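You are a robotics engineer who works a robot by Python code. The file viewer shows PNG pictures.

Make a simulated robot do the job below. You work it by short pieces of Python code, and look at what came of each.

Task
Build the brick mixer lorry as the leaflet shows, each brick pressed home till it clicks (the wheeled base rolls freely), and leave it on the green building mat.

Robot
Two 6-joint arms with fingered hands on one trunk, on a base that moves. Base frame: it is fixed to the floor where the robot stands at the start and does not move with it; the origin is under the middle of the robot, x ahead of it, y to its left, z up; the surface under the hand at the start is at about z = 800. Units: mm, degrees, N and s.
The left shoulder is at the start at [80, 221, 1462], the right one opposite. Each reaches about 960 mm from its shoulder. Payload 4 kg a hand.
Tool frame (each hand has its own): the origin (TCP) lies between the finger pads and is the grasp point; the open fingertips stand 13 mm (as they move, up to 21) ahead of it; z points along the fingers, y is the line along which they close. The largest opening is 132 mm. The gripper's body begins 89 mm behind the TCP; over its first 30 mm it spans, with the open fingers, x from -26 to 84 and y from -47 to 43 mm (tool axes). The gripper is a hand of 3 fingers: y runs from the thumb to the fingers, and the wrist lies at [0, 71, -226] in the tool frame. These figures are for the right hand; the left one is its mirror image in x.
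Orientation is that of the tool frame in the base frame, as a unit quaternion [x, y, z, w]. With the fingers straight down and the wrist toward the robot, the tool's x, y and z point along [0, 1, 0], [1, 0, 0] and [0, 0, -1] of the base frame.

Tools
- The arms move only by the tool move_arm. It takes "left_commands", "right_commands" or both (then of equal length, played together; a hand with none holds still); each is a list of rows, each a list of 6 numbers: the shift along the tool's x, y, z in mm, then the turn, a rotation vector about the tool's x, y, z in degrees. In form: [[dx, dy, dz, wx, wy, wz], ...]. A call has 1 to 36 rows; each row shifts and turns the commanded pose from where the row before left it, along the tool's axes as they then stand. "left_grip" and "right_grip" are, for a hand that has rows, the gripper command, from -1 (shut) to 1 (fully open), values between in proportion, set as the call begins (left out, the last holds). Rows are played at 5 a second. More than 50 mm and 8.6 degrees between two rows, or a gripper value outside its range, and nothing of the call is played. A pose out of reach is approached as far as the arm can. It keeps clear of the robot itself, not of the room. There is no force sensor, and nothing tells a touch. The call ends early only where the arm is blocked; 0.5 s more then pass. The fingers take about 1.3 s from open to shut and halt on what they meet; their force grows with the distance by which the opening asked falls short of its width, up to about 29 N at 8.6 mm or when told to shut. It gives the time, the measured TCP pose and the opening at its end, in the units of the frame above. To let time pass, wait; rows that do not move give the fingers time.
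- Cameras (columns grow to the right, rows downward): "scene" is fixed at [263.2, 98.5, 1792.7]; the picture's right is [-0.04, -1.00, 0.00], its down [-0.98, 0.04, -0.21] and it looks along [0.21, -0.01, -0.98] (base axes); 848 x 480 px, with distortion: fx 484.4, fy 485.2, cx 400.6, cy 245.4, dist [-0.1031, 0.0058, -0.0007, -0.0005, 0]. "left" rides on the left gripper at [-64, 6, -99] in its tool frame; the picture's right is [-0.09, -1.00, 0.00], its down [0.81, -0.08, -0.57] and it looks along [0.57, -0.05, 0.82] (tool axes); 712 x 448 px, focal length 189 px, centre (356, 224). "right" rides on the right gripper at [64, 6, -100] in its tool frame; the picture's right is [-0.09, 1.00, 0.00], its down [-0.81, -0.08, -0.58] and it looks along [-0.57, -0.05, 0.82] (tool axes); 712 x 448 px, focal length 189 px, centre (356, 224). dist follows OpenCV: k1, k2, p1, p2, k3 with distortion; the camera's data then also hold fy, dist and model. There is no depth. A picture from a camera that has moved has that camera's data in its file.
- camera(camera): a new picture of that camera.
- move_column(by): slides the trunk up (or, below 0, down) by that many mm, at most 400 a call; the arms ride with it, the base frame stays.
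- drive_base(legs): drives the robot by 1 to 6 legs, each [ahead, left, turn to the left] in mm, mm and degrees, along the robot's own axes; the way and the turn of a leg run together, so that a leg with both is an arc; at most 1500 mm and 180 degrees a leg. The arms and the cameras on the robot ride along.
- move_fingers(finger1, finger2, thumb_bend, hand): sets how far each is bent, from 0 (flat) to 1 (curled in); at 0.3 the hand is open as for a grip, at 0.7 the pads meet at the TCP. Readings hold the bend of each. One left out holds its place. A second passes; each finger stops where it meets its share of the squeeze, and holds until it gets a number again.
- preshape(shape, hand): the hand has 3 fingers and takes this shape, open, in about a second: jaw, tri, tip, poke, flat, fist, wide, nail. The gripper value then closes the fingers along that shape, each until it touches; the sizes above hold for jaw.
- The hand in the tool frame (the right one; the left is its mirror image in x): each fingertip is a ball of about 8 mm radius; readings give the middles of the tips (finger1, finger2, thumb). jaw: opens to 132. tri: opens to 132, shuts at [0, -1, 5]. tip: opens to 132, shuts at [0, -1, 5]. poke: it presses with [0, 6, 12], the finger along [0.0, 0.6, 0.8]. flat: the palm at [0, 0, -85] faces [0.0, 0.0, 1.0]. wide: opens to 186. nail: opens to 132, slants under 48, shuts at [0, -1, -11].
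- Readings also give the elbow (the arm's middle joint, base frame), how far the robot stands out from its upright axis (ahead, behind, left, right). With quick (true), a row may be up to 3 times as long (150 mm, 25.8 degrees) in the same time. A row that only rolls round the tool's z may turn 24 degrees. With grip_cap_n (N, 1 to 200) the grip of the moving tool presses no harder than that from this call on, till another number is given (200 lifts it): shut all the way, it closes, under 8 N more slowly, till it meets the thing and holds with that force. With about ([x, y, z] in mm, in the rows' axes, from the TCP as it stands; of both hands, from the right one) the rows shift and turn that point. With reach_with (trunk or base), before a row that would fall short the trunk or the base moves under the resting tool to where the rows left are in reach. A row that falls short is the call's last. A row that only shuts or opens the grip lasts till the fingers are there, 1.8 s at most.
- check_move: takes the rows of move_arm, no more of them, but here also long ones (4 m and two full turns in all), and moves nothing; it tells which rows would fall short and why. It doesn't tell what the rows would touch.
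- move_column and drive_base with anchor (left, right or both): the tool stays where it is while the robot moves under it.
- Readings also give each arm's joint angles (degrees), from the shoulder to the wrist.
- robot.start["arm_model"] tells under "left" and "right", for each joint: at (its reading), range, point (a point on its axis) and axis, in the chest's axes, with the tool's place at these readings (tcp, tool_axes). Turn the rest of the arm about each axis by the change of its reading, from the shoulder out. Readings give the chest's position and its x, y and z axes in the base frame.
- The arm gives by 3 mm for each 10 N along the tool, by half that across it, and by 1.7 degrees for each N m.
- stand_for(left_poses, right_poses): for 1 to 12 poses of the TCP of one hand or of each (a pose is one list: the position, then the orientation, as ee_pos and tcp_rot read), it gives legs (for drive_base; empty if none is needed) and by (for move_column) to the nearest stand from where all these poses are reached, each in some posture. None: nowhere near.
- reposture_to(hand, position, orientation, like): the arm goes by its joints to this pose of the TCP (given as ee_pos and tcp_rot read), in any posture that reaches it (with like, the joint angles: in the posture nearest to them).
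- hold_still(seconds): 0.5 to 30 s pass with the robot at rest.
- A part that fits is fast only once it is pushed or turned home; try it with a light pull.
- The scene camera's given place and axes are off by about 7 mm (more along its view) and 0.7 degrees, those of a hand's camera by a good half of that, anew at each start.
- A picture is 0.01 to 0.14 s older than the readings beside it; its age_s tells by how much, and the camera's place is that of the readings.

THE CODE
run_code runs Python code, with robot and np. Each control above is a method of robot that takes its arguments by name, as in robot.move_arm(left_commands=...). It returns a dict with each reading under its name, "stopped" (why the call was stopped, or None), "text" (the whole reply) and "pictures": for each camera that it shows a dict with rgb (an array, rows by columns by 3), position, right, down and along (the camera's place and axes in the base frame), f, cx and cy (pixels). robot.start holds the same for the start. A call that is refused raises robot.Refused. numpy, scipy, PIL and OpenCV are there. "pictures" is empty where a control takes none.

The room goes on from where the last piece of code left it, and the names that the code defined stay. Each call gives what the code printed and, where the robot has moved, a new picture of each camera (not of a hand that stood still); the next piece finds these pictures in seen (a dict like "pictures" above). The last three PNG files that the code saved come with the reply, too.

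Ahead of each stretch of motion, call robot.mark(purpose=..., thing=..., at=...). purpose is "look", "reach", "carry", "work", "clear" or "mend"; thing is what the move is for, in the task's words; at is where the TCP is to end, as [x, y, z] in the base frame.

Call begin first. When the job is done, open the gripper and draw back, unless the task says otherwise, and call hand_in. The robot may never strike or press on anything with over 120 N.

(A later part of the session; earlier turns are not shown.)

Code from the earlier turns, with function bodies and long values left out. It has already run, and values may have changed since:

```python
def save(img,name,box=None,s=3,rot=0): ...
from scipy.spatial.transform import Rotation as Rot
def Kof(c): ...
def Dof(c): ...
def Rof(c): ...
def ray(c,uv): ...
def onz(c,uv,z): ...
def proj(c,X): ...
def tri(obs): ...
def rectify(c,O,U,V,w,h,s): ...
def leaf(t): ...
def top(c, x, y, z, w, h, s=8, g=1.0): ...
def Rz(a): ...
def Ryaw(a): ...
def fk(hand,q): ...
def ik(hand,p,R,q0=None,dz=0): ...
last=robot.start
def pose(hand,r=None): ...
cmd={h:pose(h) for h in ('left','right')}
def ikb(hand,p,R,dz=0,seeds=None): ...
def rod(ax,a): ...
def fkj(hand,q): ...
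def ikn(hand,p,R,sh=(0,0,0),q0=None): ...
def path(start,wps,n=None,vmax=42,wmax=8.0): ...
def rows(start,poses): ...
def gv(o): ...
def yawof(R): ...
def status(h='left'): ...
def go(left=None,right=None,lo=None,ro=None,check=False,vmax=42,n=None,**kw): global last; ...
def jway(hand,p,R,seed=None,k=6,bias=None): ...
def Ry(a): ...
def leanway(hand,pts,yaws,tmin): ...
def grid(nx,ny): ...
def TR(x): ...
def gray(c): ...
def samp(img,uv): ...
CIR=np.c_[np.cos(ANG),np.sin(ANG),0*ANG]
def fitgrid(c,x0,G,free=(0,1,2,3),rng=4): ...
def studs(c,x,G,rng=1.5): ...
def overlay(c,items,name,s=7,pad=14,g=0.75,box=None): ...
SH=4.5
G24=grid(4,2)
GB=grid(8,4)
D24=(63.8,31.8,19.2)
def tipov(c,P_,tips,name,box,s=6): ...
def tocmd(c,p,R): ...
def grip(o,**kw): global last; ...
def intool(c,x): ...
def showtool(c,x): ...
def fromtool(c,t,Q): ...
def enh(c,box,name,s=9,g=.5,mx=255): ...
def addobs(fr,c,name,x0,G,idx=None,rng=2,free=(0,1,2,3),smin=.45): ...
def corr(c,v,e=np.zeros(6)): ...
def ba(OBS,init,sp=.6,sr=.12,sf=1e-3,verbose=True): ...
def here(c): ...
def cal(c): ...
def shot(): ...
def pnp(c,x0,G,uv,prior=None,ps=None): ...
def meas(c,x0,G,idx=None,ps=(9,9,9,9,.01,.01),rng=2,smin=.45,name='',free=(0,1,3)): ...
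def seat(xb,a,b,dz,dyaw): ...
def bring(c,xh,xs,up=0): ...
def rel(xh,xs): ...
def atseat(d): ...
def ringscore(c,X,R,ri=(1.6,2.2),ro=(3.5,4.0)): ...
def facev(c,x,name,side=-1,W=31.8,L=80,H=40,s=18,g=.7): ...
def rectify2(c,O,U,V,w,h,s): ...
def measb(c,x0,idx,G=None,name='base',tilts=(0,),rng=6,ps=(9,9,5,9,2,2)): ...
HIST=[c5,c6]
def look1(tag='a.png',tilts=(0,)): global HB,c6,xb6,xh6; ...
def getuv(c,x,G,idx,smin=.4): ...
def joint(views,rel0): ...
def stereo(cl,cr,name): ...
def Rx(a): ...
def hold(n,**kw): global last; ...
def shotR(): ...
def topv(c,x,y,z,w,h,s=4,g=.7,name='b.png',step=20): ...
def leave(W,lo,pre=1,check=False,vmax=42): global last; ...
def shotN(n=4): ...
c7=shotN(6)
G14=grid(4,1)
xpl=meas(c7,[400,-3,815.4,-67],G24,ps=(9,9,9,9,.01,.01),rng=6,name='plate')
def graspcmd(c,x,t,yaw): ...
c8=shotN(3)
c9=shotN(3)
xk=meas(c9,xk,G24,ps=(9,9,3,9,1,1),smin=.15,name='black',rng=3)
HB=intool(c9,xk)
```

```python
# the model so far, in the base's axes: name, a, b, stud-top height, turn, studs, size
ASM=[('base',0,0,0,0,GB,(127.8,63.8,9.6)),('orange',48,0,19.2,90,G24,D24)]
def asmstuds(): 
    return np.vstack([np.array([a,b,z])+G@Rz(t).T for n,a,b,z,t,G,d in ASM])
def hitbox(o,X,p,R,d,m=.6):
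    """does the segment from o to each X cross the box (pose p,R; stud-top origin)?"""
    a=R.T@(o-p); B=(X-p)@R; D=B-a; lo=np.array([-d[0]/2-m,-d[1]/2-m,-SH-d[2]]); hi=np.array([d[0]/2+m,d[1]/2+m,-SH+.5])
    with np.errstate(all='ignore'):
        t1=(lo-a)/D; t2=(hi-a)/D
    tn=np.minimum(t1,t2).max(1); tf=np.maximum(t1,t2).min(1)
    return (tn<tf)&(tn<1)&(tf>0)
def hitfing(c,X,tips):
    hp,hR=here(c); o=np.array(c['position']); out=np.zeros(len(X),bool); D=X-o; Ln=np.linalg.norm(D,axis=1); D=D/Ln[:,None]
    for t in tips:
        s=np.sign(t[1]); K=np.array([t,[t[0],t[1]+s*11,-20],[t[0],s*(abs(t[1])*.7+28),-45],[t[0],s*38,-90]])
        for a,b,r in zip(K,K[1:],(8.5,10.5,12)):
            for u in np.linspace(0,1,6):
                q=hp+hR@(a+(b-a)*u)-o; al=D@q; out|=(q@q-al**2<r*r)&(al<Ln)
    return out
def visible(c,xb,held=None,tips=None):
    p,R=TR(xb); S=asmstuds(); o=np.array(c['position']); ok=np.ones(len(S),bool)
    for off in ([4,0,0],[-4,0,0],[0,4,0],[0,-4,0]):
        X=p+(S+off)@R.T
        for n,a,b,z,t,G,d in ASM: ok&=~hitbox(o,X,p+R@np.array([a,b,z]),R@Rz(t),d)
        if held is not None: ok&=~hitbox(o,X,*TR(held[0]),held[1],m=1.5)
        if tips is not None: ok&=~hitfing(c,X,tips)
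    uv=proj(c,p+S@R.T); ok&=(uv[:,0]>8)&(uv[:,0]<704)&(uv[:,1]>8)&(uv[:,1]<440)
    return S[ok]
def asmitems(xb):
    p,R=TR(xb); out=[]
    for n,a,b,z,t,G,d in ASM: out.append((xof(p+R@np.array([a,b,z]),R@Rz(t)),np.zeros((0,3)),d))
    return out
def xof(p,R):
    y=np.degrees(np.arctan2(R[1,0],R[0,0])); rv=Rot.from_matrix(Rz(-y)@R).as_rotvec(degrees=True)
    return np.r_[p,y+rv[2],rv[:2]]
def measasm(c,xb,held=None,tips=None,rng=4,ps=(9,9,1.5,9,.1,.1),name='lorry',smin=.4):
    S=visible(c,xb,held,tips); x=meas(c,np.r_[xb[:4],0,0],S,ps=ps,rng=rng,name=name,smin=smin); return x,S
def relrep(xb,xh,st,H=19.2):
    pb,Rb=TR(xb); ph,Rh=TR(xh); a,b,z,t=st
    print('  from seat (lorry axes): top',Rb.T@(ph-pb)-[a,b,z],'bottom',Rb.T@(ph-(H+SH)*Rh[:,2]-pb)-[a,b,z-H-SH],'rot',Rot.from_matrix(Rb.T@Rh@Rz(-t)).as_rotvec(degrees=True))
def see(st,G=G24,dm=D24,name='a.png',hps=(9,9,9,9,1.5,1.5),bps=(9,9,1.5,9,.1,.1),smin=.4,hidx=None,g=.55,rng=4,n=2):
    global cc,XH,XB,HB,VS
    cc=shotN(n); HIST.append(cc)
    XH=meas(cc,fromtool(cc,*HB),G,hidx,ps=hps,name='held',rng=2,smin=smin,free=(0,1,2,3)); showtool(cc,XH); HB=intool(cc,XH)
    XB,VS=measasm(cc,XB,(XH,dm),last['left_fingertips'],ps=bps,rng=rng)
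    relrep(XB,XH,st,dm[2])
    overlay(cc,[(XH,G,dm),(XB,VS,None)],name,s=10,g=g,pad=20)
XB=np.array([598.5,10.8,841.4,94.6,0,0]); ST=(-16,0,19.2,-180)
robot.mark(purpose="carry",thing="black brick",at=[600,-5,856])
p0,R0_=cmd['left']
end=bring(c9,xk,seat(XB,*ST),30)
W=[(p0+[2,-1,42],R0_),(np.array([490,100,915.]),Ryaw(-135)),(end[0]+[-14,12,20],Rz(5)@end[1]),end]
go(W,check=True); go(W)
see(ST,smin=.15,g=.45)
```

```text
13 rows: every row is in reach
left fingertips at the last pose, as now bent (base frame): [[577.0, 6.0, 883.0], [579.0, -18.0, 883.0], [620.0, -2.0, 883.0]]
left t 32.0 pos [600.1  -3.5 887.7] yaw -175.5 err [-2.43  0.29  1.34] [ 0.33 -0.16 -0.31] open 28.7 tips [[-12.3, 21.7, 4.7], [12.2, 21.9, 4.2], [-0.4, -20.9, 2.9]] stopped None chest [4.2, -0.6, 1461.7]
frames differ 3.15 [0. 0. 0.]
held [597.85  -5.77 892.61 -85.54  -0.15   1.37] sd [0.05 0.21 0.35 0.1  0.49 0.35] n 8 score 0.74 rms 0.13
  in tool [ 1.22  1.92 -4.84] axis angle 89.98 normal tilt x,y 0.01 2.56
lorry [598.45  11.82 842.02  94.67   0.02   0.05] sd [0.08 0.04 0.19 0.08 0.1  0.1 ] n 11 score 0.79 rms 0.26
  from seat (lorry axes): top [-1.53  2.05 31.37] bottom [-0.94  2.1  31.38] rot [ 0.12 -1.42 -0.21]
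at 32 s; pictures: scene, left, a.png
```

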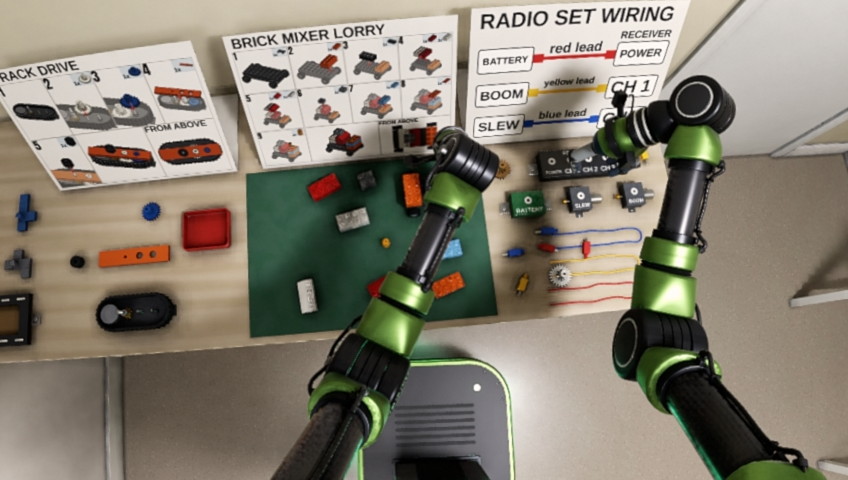

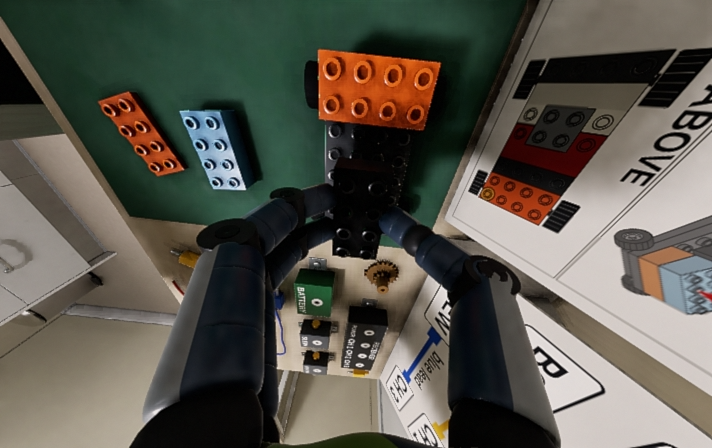

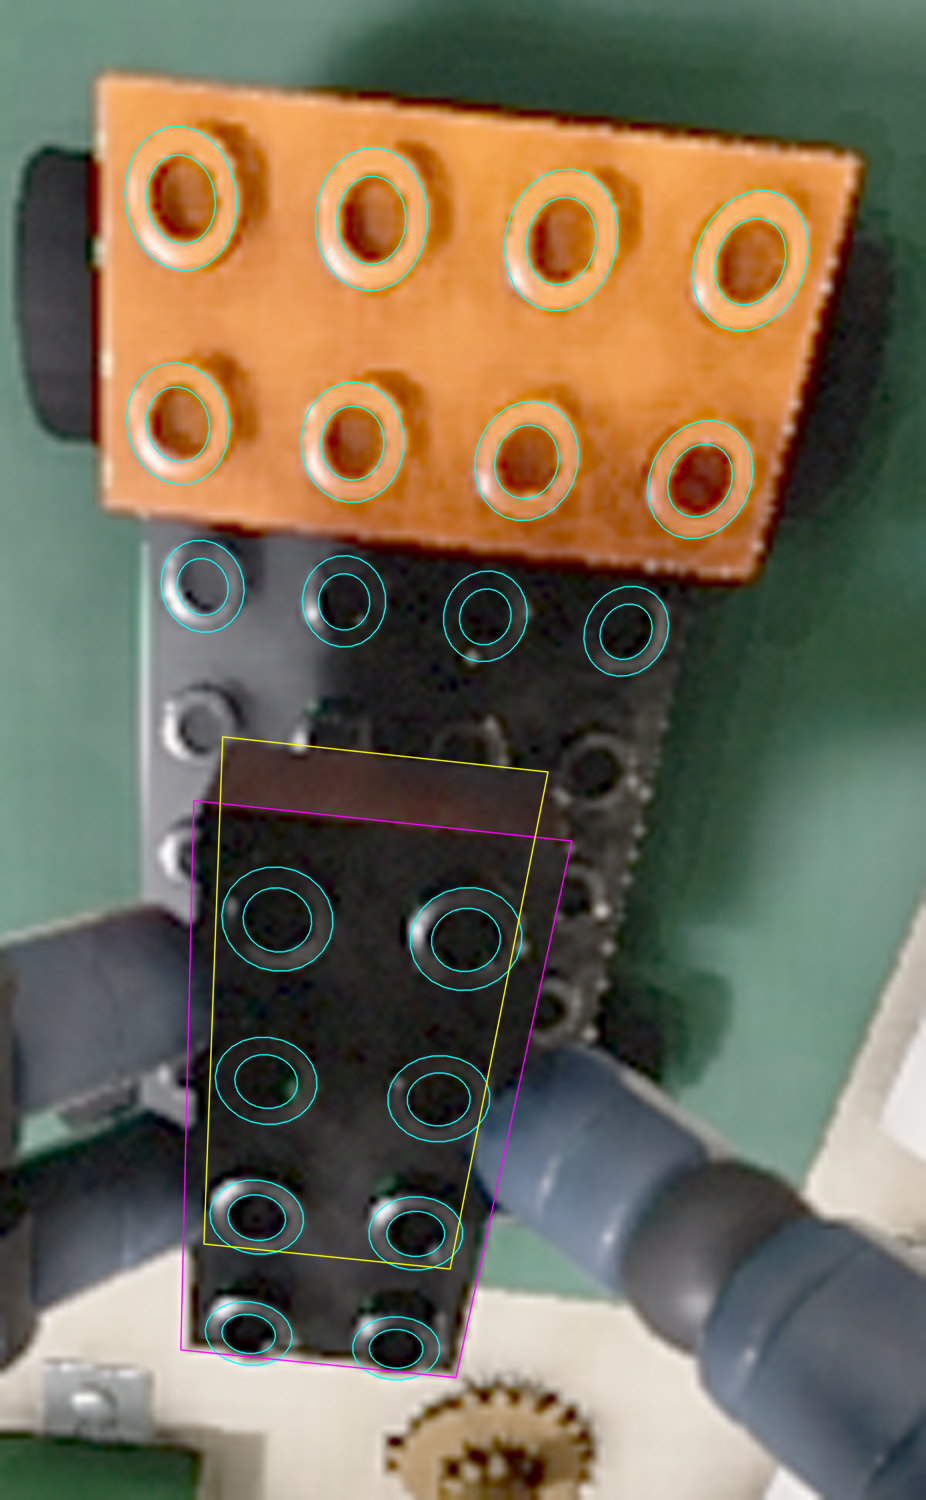

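```python
ASM[1]=('orange',47.8,-0.15,19.2,90,G24,D24)
XB,VS=measasm(cc,XB,(XH,D24),last['left_fingertips'])
go([bring(cc,XH,seat(XB,*ST),8)],vmax=12)
see(ST,smin=.15,g=.45,n=4)
cR=shotR(); enh(cR,(50,90,240,220),'b.png',8,.5,160)
```

```text
lorry [598.3   11.94 842.3   94.68   0.01   0.19] sd [0.07 0.05 0.2  0.08 0.1  0.16] n 11 score 0.79 rms 0.25
left t 33.2 pos [601.2  -3.2 862.8] yaw -174.8 err [-3.11 -1.06 -0.42] [ 0.26 -0.13  0.24] open 28.7 tips [[-12.3, 21.7, 4.7], [12.4, 21.0, 5.5], [-0.7, -21.3, 3.4]] stopped None chest [4.2, -0.6, 1461.7]
frames differ 7.01 [0. 0. 0.]
held [599.51  -3.42 868.72 -84.54  -0.22  -0.73] sd [0.06 0.25 0.38 0.12 0.5  0.39] n 8 score 0.75 rms 0.26
  in tool [ 1.24  1.65 -4.75] axis angle 90.33 normal tilt x,y -0.58 2.44
lorry [597.45  12.52 842.12  94.66  -0.01   0.22] sd [0.06 0.06 0.17 0.07 0.1  0.17] n 10 score 0.70 rms 0.28
  from seat (lorry axes): top [-0.16 -0.76  7.34] bottom [-0.37 -0.67  7.34] rot [0.22 0.51 0.8 ]
at 33 s; pictures: scene, left, a.png, b.png
```

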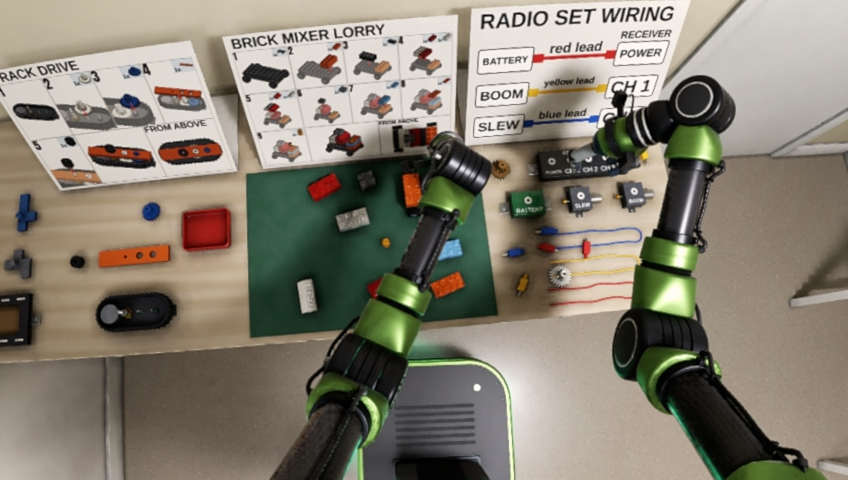

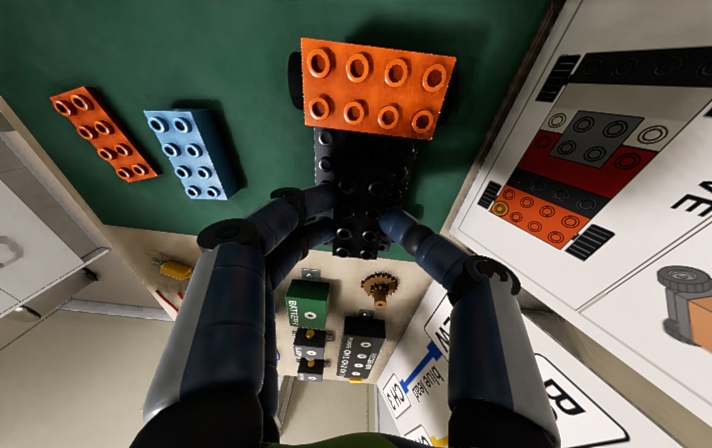

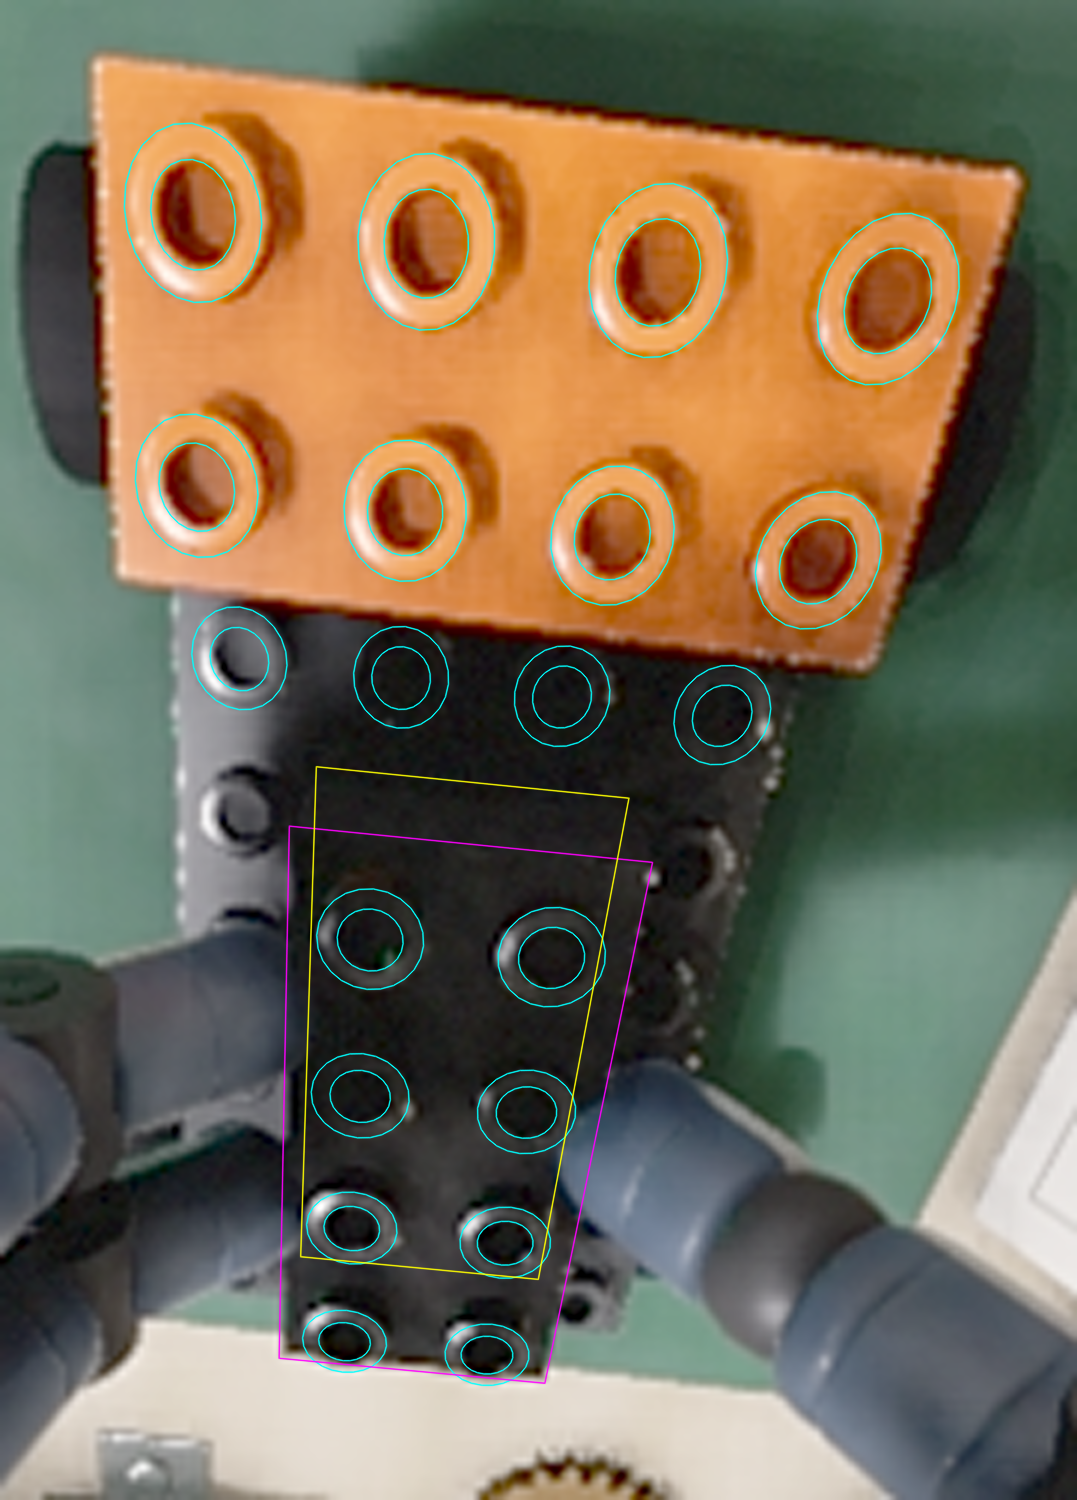

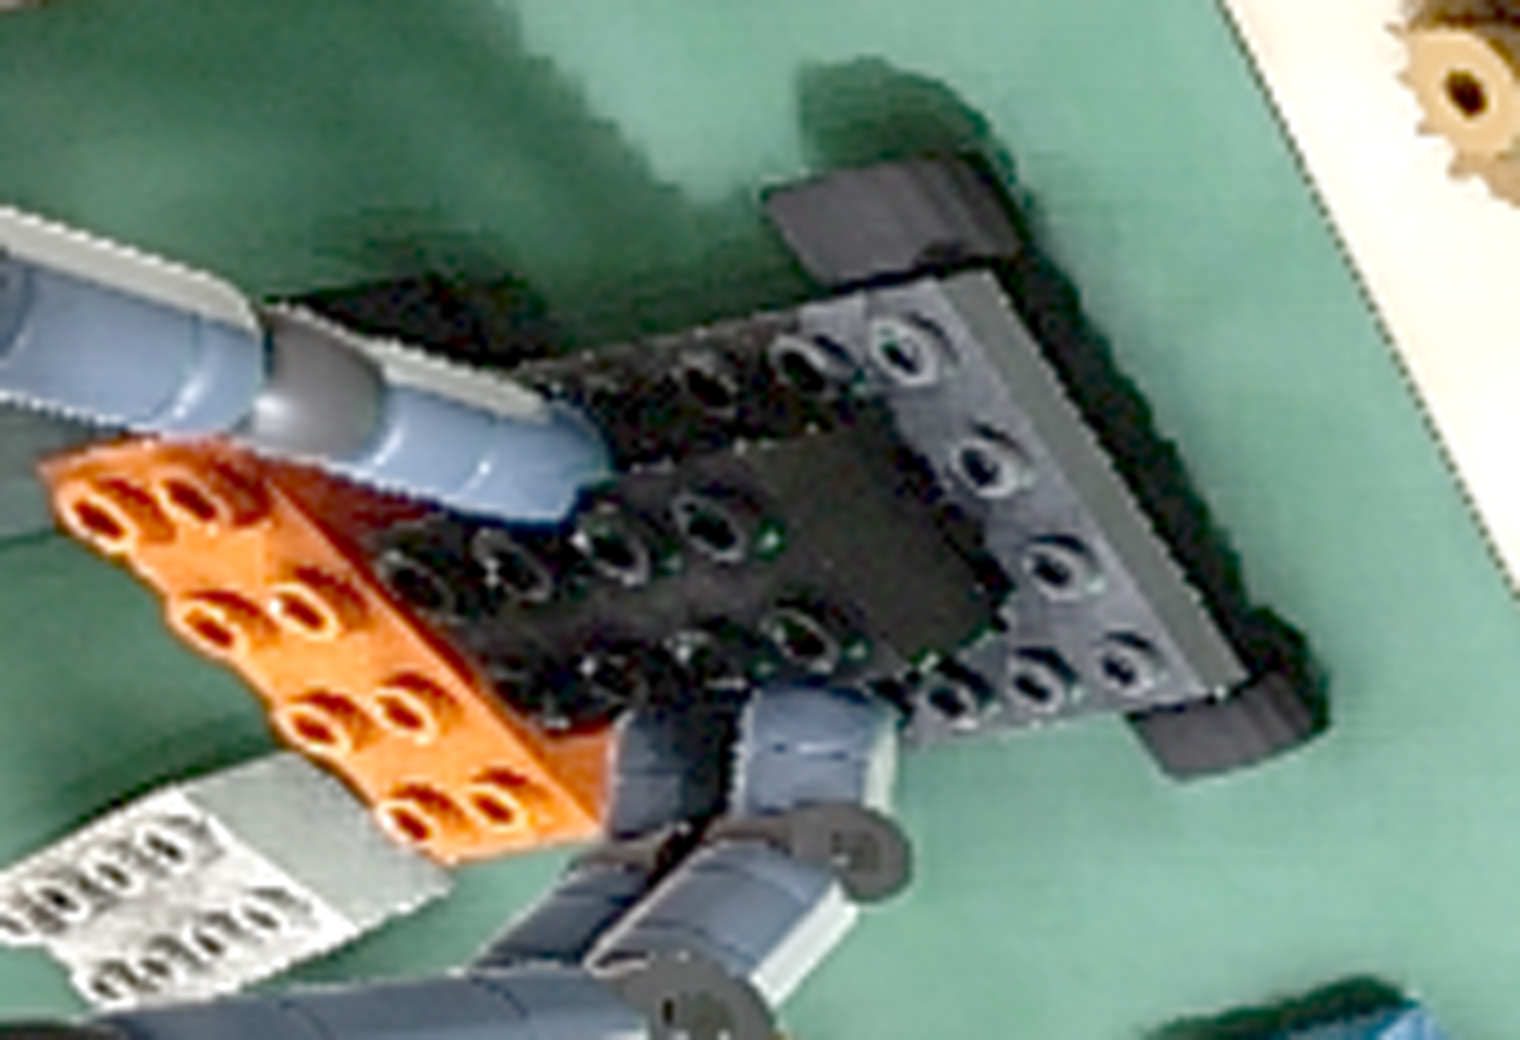

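```python
def ring_a(c,X,R,ri=(1.6,2.2),ro=(3.5,4.0)):
    g=gray(c); C=CIR@R.T
    def m(rs): return np.mean([samp(g,proj(c,(X[:,None,:]+r*C[None]).reshape(-1,3))).reshape(len(X),-1) for r in rs],0)
    return np.tanh((m(ro)-m(ri))/0.5).mean(1)
def ring_b(c,X,R):
    g=gray(c); C=CIR@R.T
    def m(r): return samp(g,proj(c,(X[:,None,:]+r*C[None]).reshape(-1,3))).reshape(len(X),-1)
    a=m(3.4); b=m(4.1)
    return np.tanh((a-m(2.3))/0.45).mean(1)*.75+np.tanh((b-m(5.3))/0.45).mean(1)*.5
def studs_w(c,x,G,fn,rng=1.2):
    p,R=TR(x); X=p+G@R.T; a=np.arange(-rng,rng+.01,.12); A,B=np.meshgrid(a,a); D=np.c_[A.ravel(),B.ravel(),0*A.ravel()]@R.T
    out=[];S=[]
    for q in X:
        s=fn(c,q+D,R); w=np.clip(s-0.88*s.max(),0,None)+1e-12; out.append(q+(w@D)/w.sum()); S.append(s.max())
    return proj(c,np.array(out)),np.array(S)
for nm,fn in (('a',ring_a),('b',ring_b)):
    print(nm)
    for c_ in (c9,HIST[-2],HIST[-1]):
        x0=fromtool(c_,*HB); x0,_=fitgrid(c_,x0,G24,free=(0,1),rng=1); uv,S=studs_w(c_,x0,G24,fn); x,sd,rms=pnp(c_,x0,G24,uv,ps=(9,9,9,9,3,3)); showtool(c_,x); print('     rms %.2f'%rms,S)
    uv,S=studs_w(cc,XB,VS,fn); ok=S>.3; x,sd,rms=pnp(cc,XB,VS[ok],uv[ok],np.r_[XB[:4],0,0],(9,9,1.5,9,.1,.1)); print('lorry',x,rms,S)
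    uv,S=studs_w(cc,XB,VS[-8:],fn); x,sd,rms=pnp(cc,XB,VS[-8:],uv,np.r_[XB[:4],0,0],(9,9,1.5,9,.1,.1)); print('orange only',x,rms)
```

```text
a
  in tool [ 1.62  1.79 -4.36] axis angle 90.12 normal tilt x,y -1.13 3.39
     rms 0.09 [0.46 0.64 0.57 0.75 0.85 0.74 0.88 0.82]
  in tool [ 1.14  1.93 -4.95] axis angle 89.97 normal tilt x,y 0.16 2.52
     rms 0.12 [0.54 0.67 0.35 0.62 0.95 0.92 0.97 0.92]
  in tool [ 1.25  1.64 -4.72] axis angle 90.33 normal tilt x,y -0.60 2.40
     rms 0.27 [0.56 0.62 0.44 0.65 0.96 0.89 0.96 0.91]
lorry [597.46  12.52 842.12  94.67  -0.01   0.22] 0.286616483480465 [0.49 0.17 0.26 0.67 0.94 0.98 0.9  0.92 0.91 0.91 0.93 0.9 ]
orange only [597.44  12.61 841.73  94.65  -0.01   0.01] 0.1514485929198951
b
  in tool [ 1.54  1.77 -4.48] axis angle 90.05 normal tilt x,y -0.72 3.00
     rms 0.15 [0.53 0.7  0.66 0.9  1.02 0.86 0.76 0.72]
  in tool [ 1.19  1.92 -4.8 ] axis angle 89.92 normal tilt x,y 0.35 2.41
     rms 0.13 [0.63 0.76 0.35 0.57 1.14 1.07 0.79 0.7 ]
  in tool [ 1.58  1.59 -4.14] axis angle 90.28 normal tilt x,y -0.84 2.15
     rms 0.20 [0.63 0.75 0.48 0.59 1.16 1.   0.82 0.75]
lorry [597.49  12.6  841.95  94.53  -0.01   0.39] 0.22782096348997435 [0.49 0.08 0.05 0.66 1.01 1.13 0.95 1.06 0.99 1.   1.   0.93]
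orange only [597.46  12.74 841.44  94.5   -0.01   0.  ] 0.09453038513225794
at 33 s; pictures: none, as the robot has not moved
```

```python
def studs(c,x,G,rng=1.4): return studs_w(c,x,G,ring_b,rng)
def qfrom(ang,tx,ty,Qref):
    # in-hand rotation with the given axis angle and normal tilt
    n=np.array([np.radians(tx),np.radians(ty),-1.]); n/=np.linalg.norm(n)
    a=np.array([np.sin(np.radians(ang)),np.cos(np.radians(ang)),0]); a-=n*(a@n); a/=np.linalg.norm(a)
    return np.c_[a,np.cross(n,a),n]
HB=(np.array([1.35,1.7,-4.6]),qfrom(90.15,-.4,2.4,None)); XH=fromtool(cc,*HB)
XB=np.array([597.47,12.7,841.6,94.56,0,0]); relrep(XB,XH,ST)
SE=bring(cc,XH,seat(XB,*ST),0)
def pz(d,rx=0,ry=0,kx=.25,ky=.2):
    k=max(0,2.5-d) if d>-2 else max(4.5,-d)
    k=max(0,min(3.7-d,1.0*max(-d,0)+3.7*np.clip((13+d)/13,0,1)))
    return (SE[0]+[-kx*k,ky*k,d],Ry(ry)@Rx(rx)@SE[1])
robot.mark(purpose="work",thing="black brick",at=[600,-4,855])
go([pz(4.5),pz(3),pz(-5),pz(-15)],vmax=2.8)
see(ST,smin=.15,g=.45,n=3,bps=(9,9,1.5,9,.4,.4),hps=(9,9,9,9,3,3))
cR=shotR(); enh(cR,(50,90,240,220),'b.png',8,.5,160)
```

```text
from seat (lorry axes): top [-0.35 -0.7   7.77] bottom [-0.58 -0.59  7.78] rot [0.26 0.56 0.7 ]
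left t 35.2 pos [600.2  -2.1 854. ] yaw -175.7 err [ 0.33 -3.28 13.53] [-0.08 -0.48  0.03] open 29.7 tips [[-11.7, 22.3, 4.0], [12.2, 20.9, 4.7], [0.0, -19.5, 2.4]] stopped None chest [0.6, -2.0, 1463.4]
frames differ 6.85 [0. 0. 0.]
held [599.33  -4.44 858.39 -85.54  -0.54  -0.77] sd [0.04 0.2  0.31 0.1  0.45 0.33] n 8 score 0.79 rms 0.06
  in tool [ 1.68  1.53 -5.66] axis angle 90.24 normal tilt x,y -1.00 1.56
lorry [597.78  11.97 840.93  94.64   0.21   0.78] sd [0.06 0.05 0.14 0.05 0.19 0.16] n 10 score 0.70 rms 0.18
  from seat (lorry axes): top [-0.72 -0.15 -1.96] bottom [-0.72 -0.01 -1.96] rot [ 0.33 -0.01 -0.18]
at 35 s; pictures: scene, left, a.png, b.png
```

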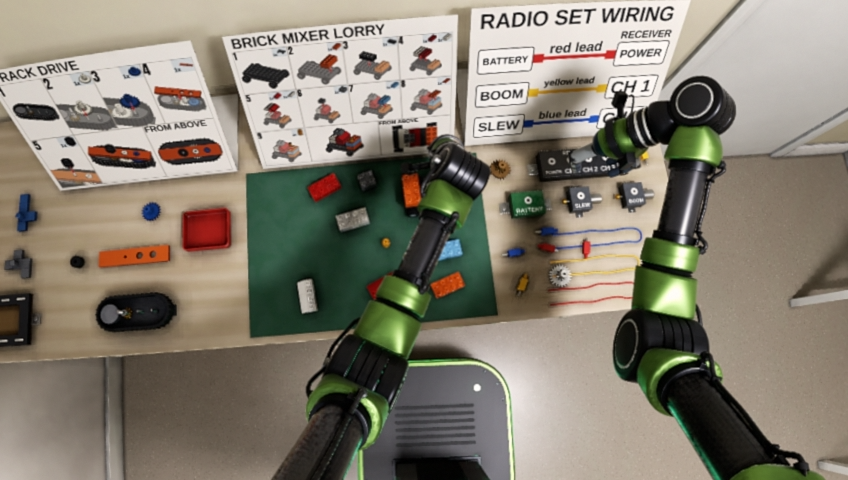

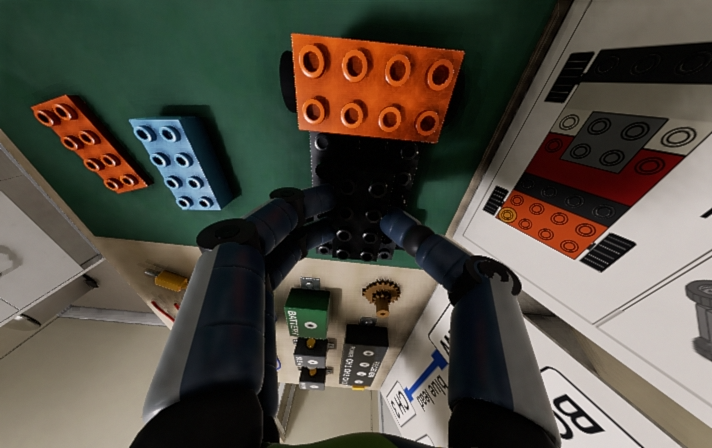

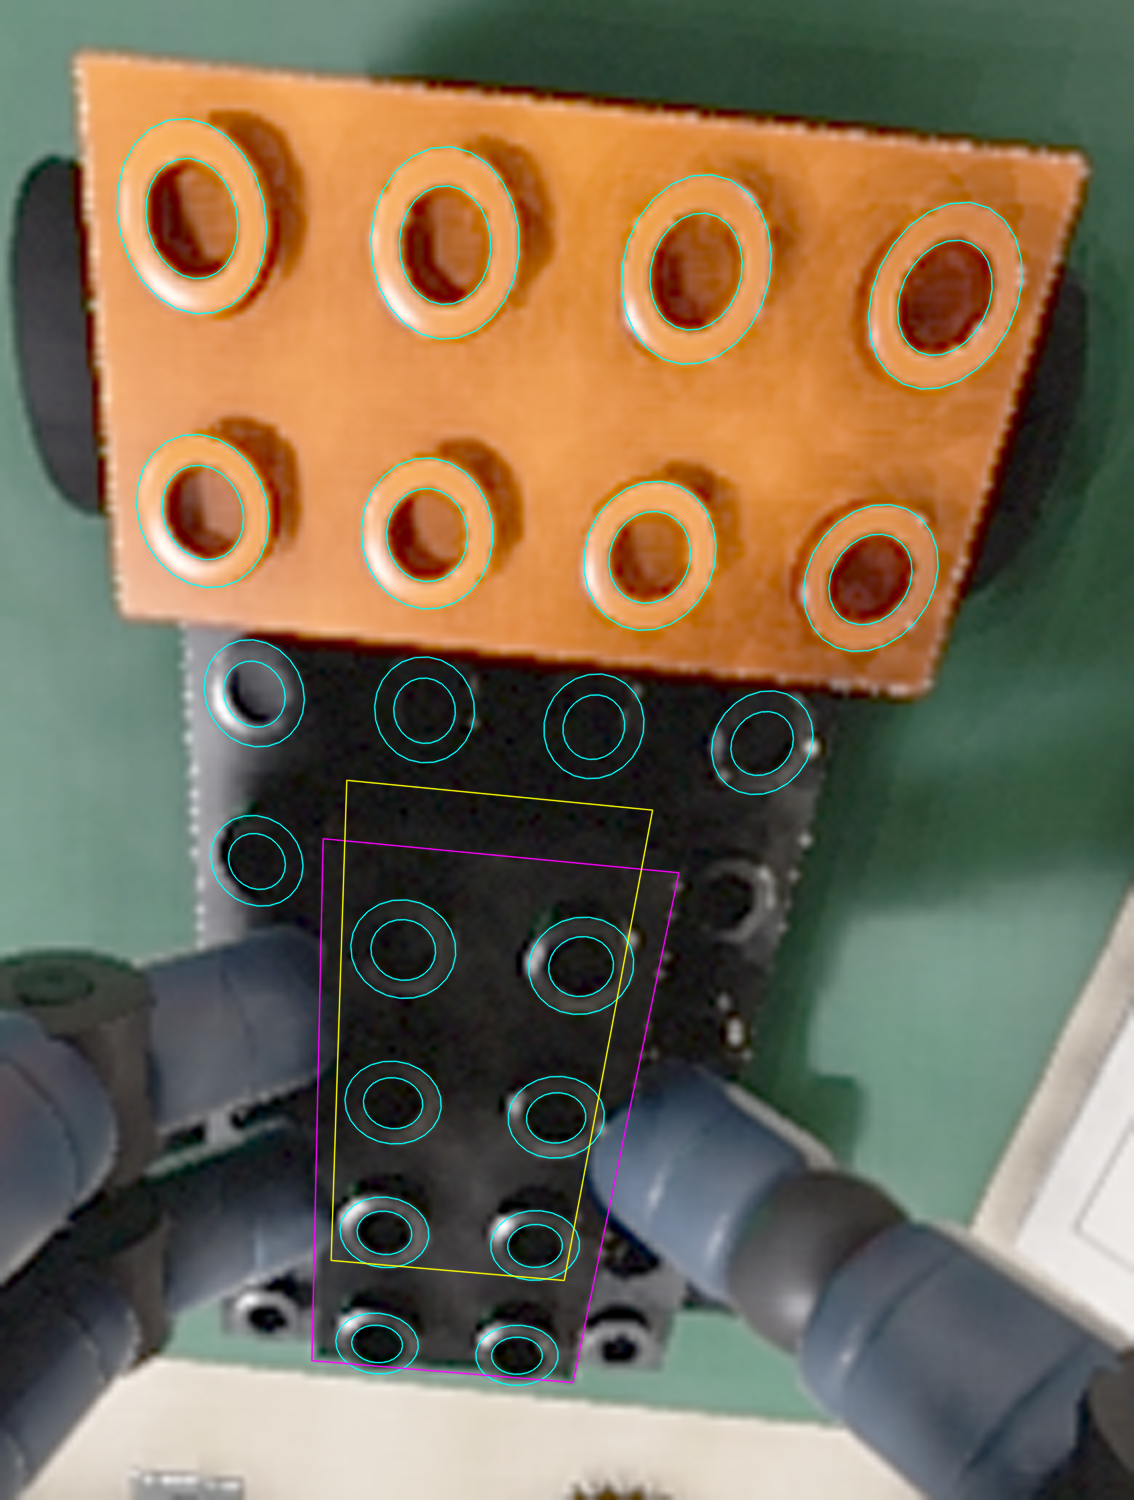

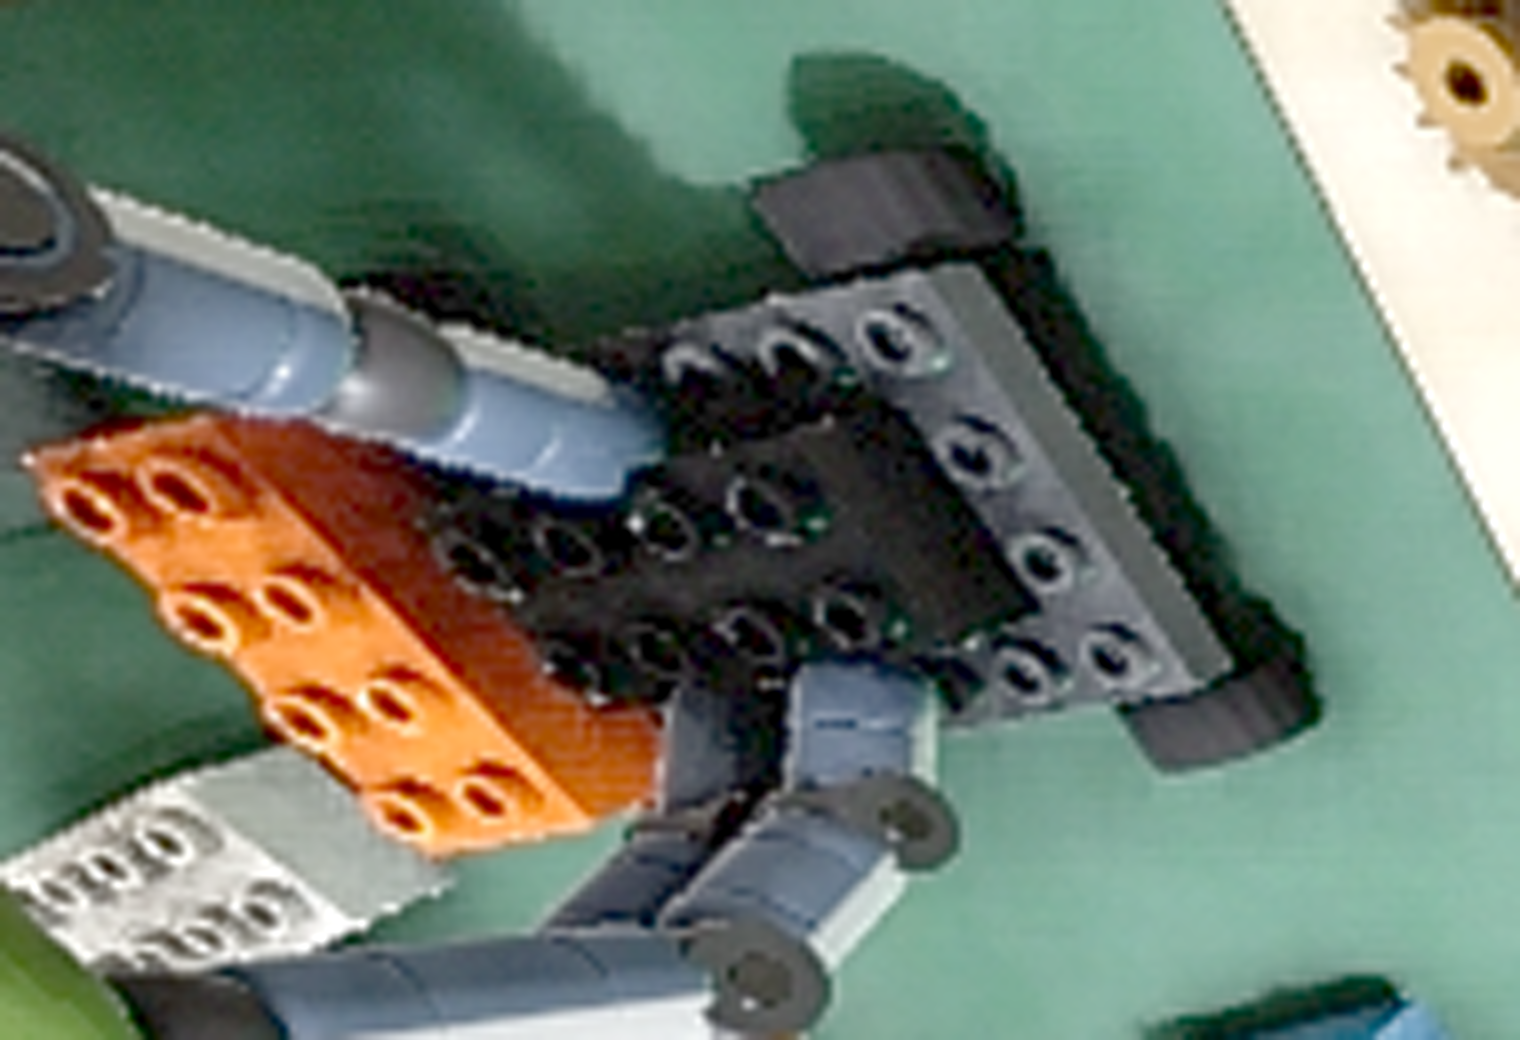

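```python
def shotRN(n=3):
    cs=[robot.camera(camera='right')['pictures']['right'] for _ in range(n)]
    c=dict(cs[-1]); c['rgb']=np.mean([k['rgb'].astype(float) for k in cs],0); return c
ROFF=np.array([1.5,-6.3,-2.5,0.15,0.6,0.0])
def visR(c,xb,held,hc,tips):
    p,R=TR(xb); S=visible(c,xb,held,None)
    d=dict(c); d['tcp']=(here(hc)[0]+ROFF[:3],here(hc)[1])
    if tips is not None: S=S[~hitfing(d,p+S@R.T,tips)]
    return S,d
def both(st,G=G24,dm=D24,name='b.png',smin=.3,hidx=None,extra=None):
    global cR,XBR
    cR=shotRN(); xb0=np.r_[XB[:4],0,0]+ROFF; pb,Rb=TR(XB); ph,Rh=TR(XH)
    def heldfrom(x): pr,Rr_=TR(x); return xof(pr+Rr_@Rb.T@(ph-pb),Rr_@Rb.T@Rh)
    S,d=visR(cR,xb0,(heldfrom(xb0),dm),cc,last['left_fingertips'])
    XBR=meas(cR,xb0,S,ps=(9,9,9,9,1,1),rng=3,name='R lorry',smin=.45)
    xh=heldfrom(XBR); p,R=TR(xh); Gh=G if hidx is None else G[list(hidx)]; Gv=Gh[~hitfing(d,p+Gh@R.T,last['left_fingertips'])]
    xh,s=fitgrid(cR,xh,Gv,free=(0,1),rng=4)
    overlay(cR,[(xh,Gv,dm),(XBR,S,None)],name,s=10,g=.5)
    VL=VS if extra is None else np.vstack([VS,extra])
    a,b,z,t=st
    return joint([(cc,XB,*getuv(cc,XB,VL,range(len(VL)),.45),*getuv(cc,XH,Gh,range(len(Gh)),smin)),(cR,XBR,*getuv(cR,XBR,S,range(len(S)),.45),*getuv(cR,xh,Gv,range(len(Gv)),smin))],[a,b,z,t,0,0])
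z=both(ST,extra=GB[[0,3]]); print(z[6:12],z[12:])
```

```text
R lorry [600.38   4.51 839.77  94.64   0.41   0.21] sd [0.09 0.61 0.49 0.07 0.18 0.16] n 15 score 0.84 rms 0.11
rel [ -16.05   -0.07   18.96 -180.1     0.02    0.29] sd [0.07 0.06 0.09 0.12 0.36 0.18] rms 0.17858862781959592
[597.75  12.14 840.4   94.63   0.31   0.24] [600.4    4.31 839.96  94.61   0.35   0.31]
at 35 s; pictures: b.png
```

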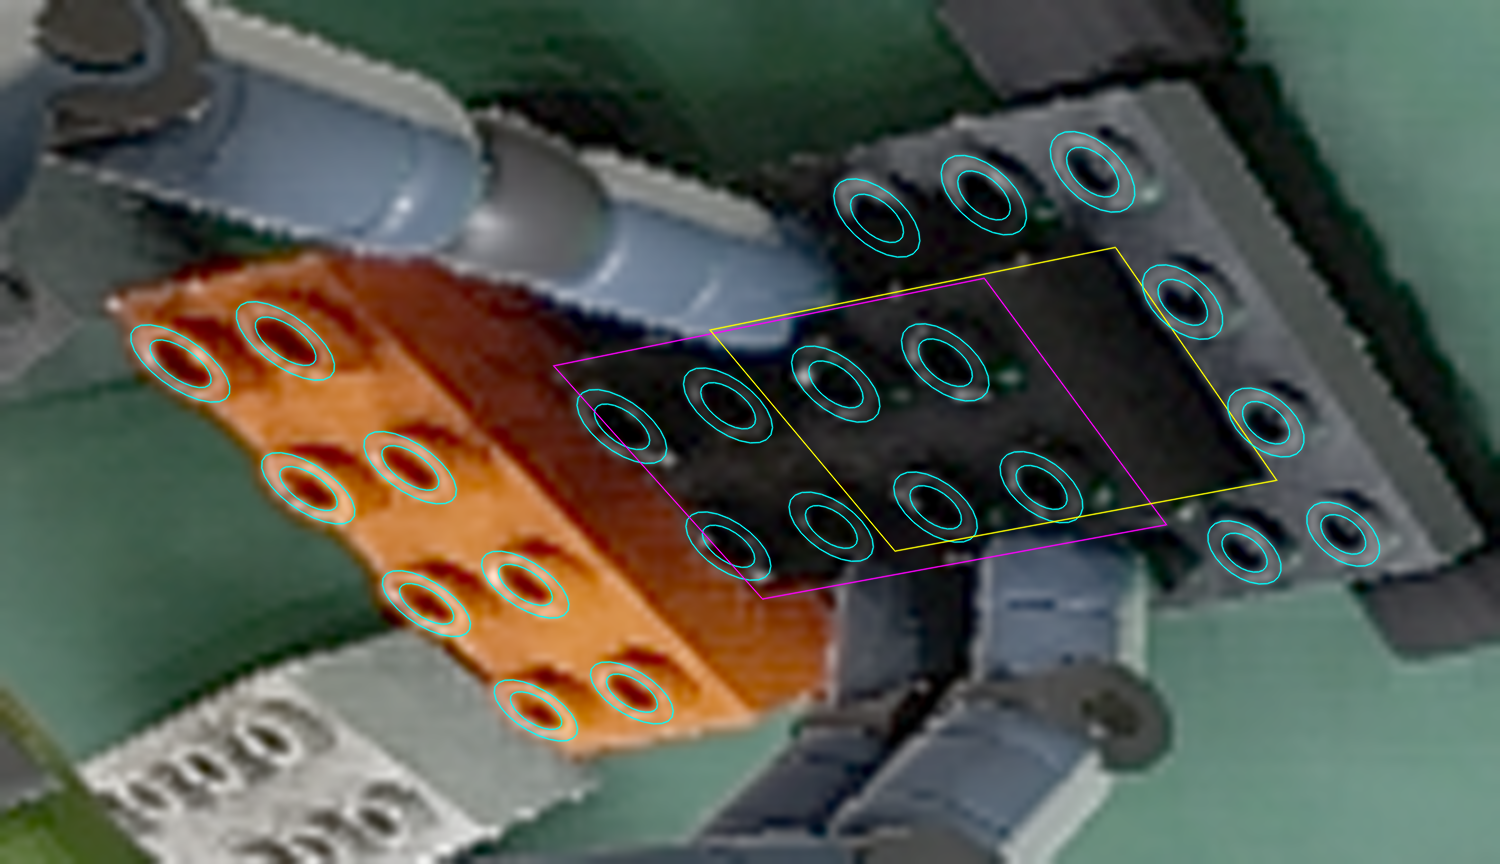

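```python
def pull(st,d=2.2,**kw):
    go([(SE[0]+[0,0,d],SE[1])],vmax=5); see(st,**kw)
pull(ST,smin=.15,g=.45,n=2,bps=(9,9,4,9,1,1),hps=(9,9,9,9,3,3))
z=both(ST,extra=GB[[0,3]]); print(z[6:12],z[12:])
```

```text
left t 37.5 pos [600.7  -2.  858.5] yaw -175.9 err [-2.92 -0.18  0.83] [ 0.14  0.1  -0.13] open 29.3 tips [[-12.0, 22.3, 5.6], [12.4, 21.6, 5.4], [0.0, -19.5, 2.4]] stopped None chest [4.3, -1.1, 1462.1]
frames differ 10.41 [0. 0. 0.]
held [600.11  -5.17 863.92 -85.86   0.59  -0.88] sd [0.05 0.24 0.37 0.11 0.51 0.4 ] n 8 score 0.79 rms 0.15
  in tool [ 1.36  2.07 -4.54] axis angle 89.94 normal tilt x,y -1.26 3.19
lorry [598.96  10.94 845.58  94.29  -0.6    1.13] sd [0.07 0.05 0.15 0.06 0.2  0.17] n 10 score 0.53 rms 0.16
  from seat (lorry axes): top [-0.51 -0.13 -1.18] bottom [-0.4  -0.13 -1.18] rot [ 0.01 -0.25 -0.16]
R lorry [599.33   6.03 843.61  94.68  -0.61   0.54] sd [0.1  0.62 0.5  0.07 0.19 0.16] n 15 score 0.72 rms 0.13
rel [ -16.11   -0.11   19.11 -180.14   -0.34    0.28] sd [0.06 0.06 0.09 0.1  0.38 0.17] rms 0.1797047876209671
[599.08  11.1  845.25  94.33  -0.98   0.57] [599.35   5.92 843.71  94.66  -0.67   0.57]
at 37 s; pictures: scene, left, a.png, b.png
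```

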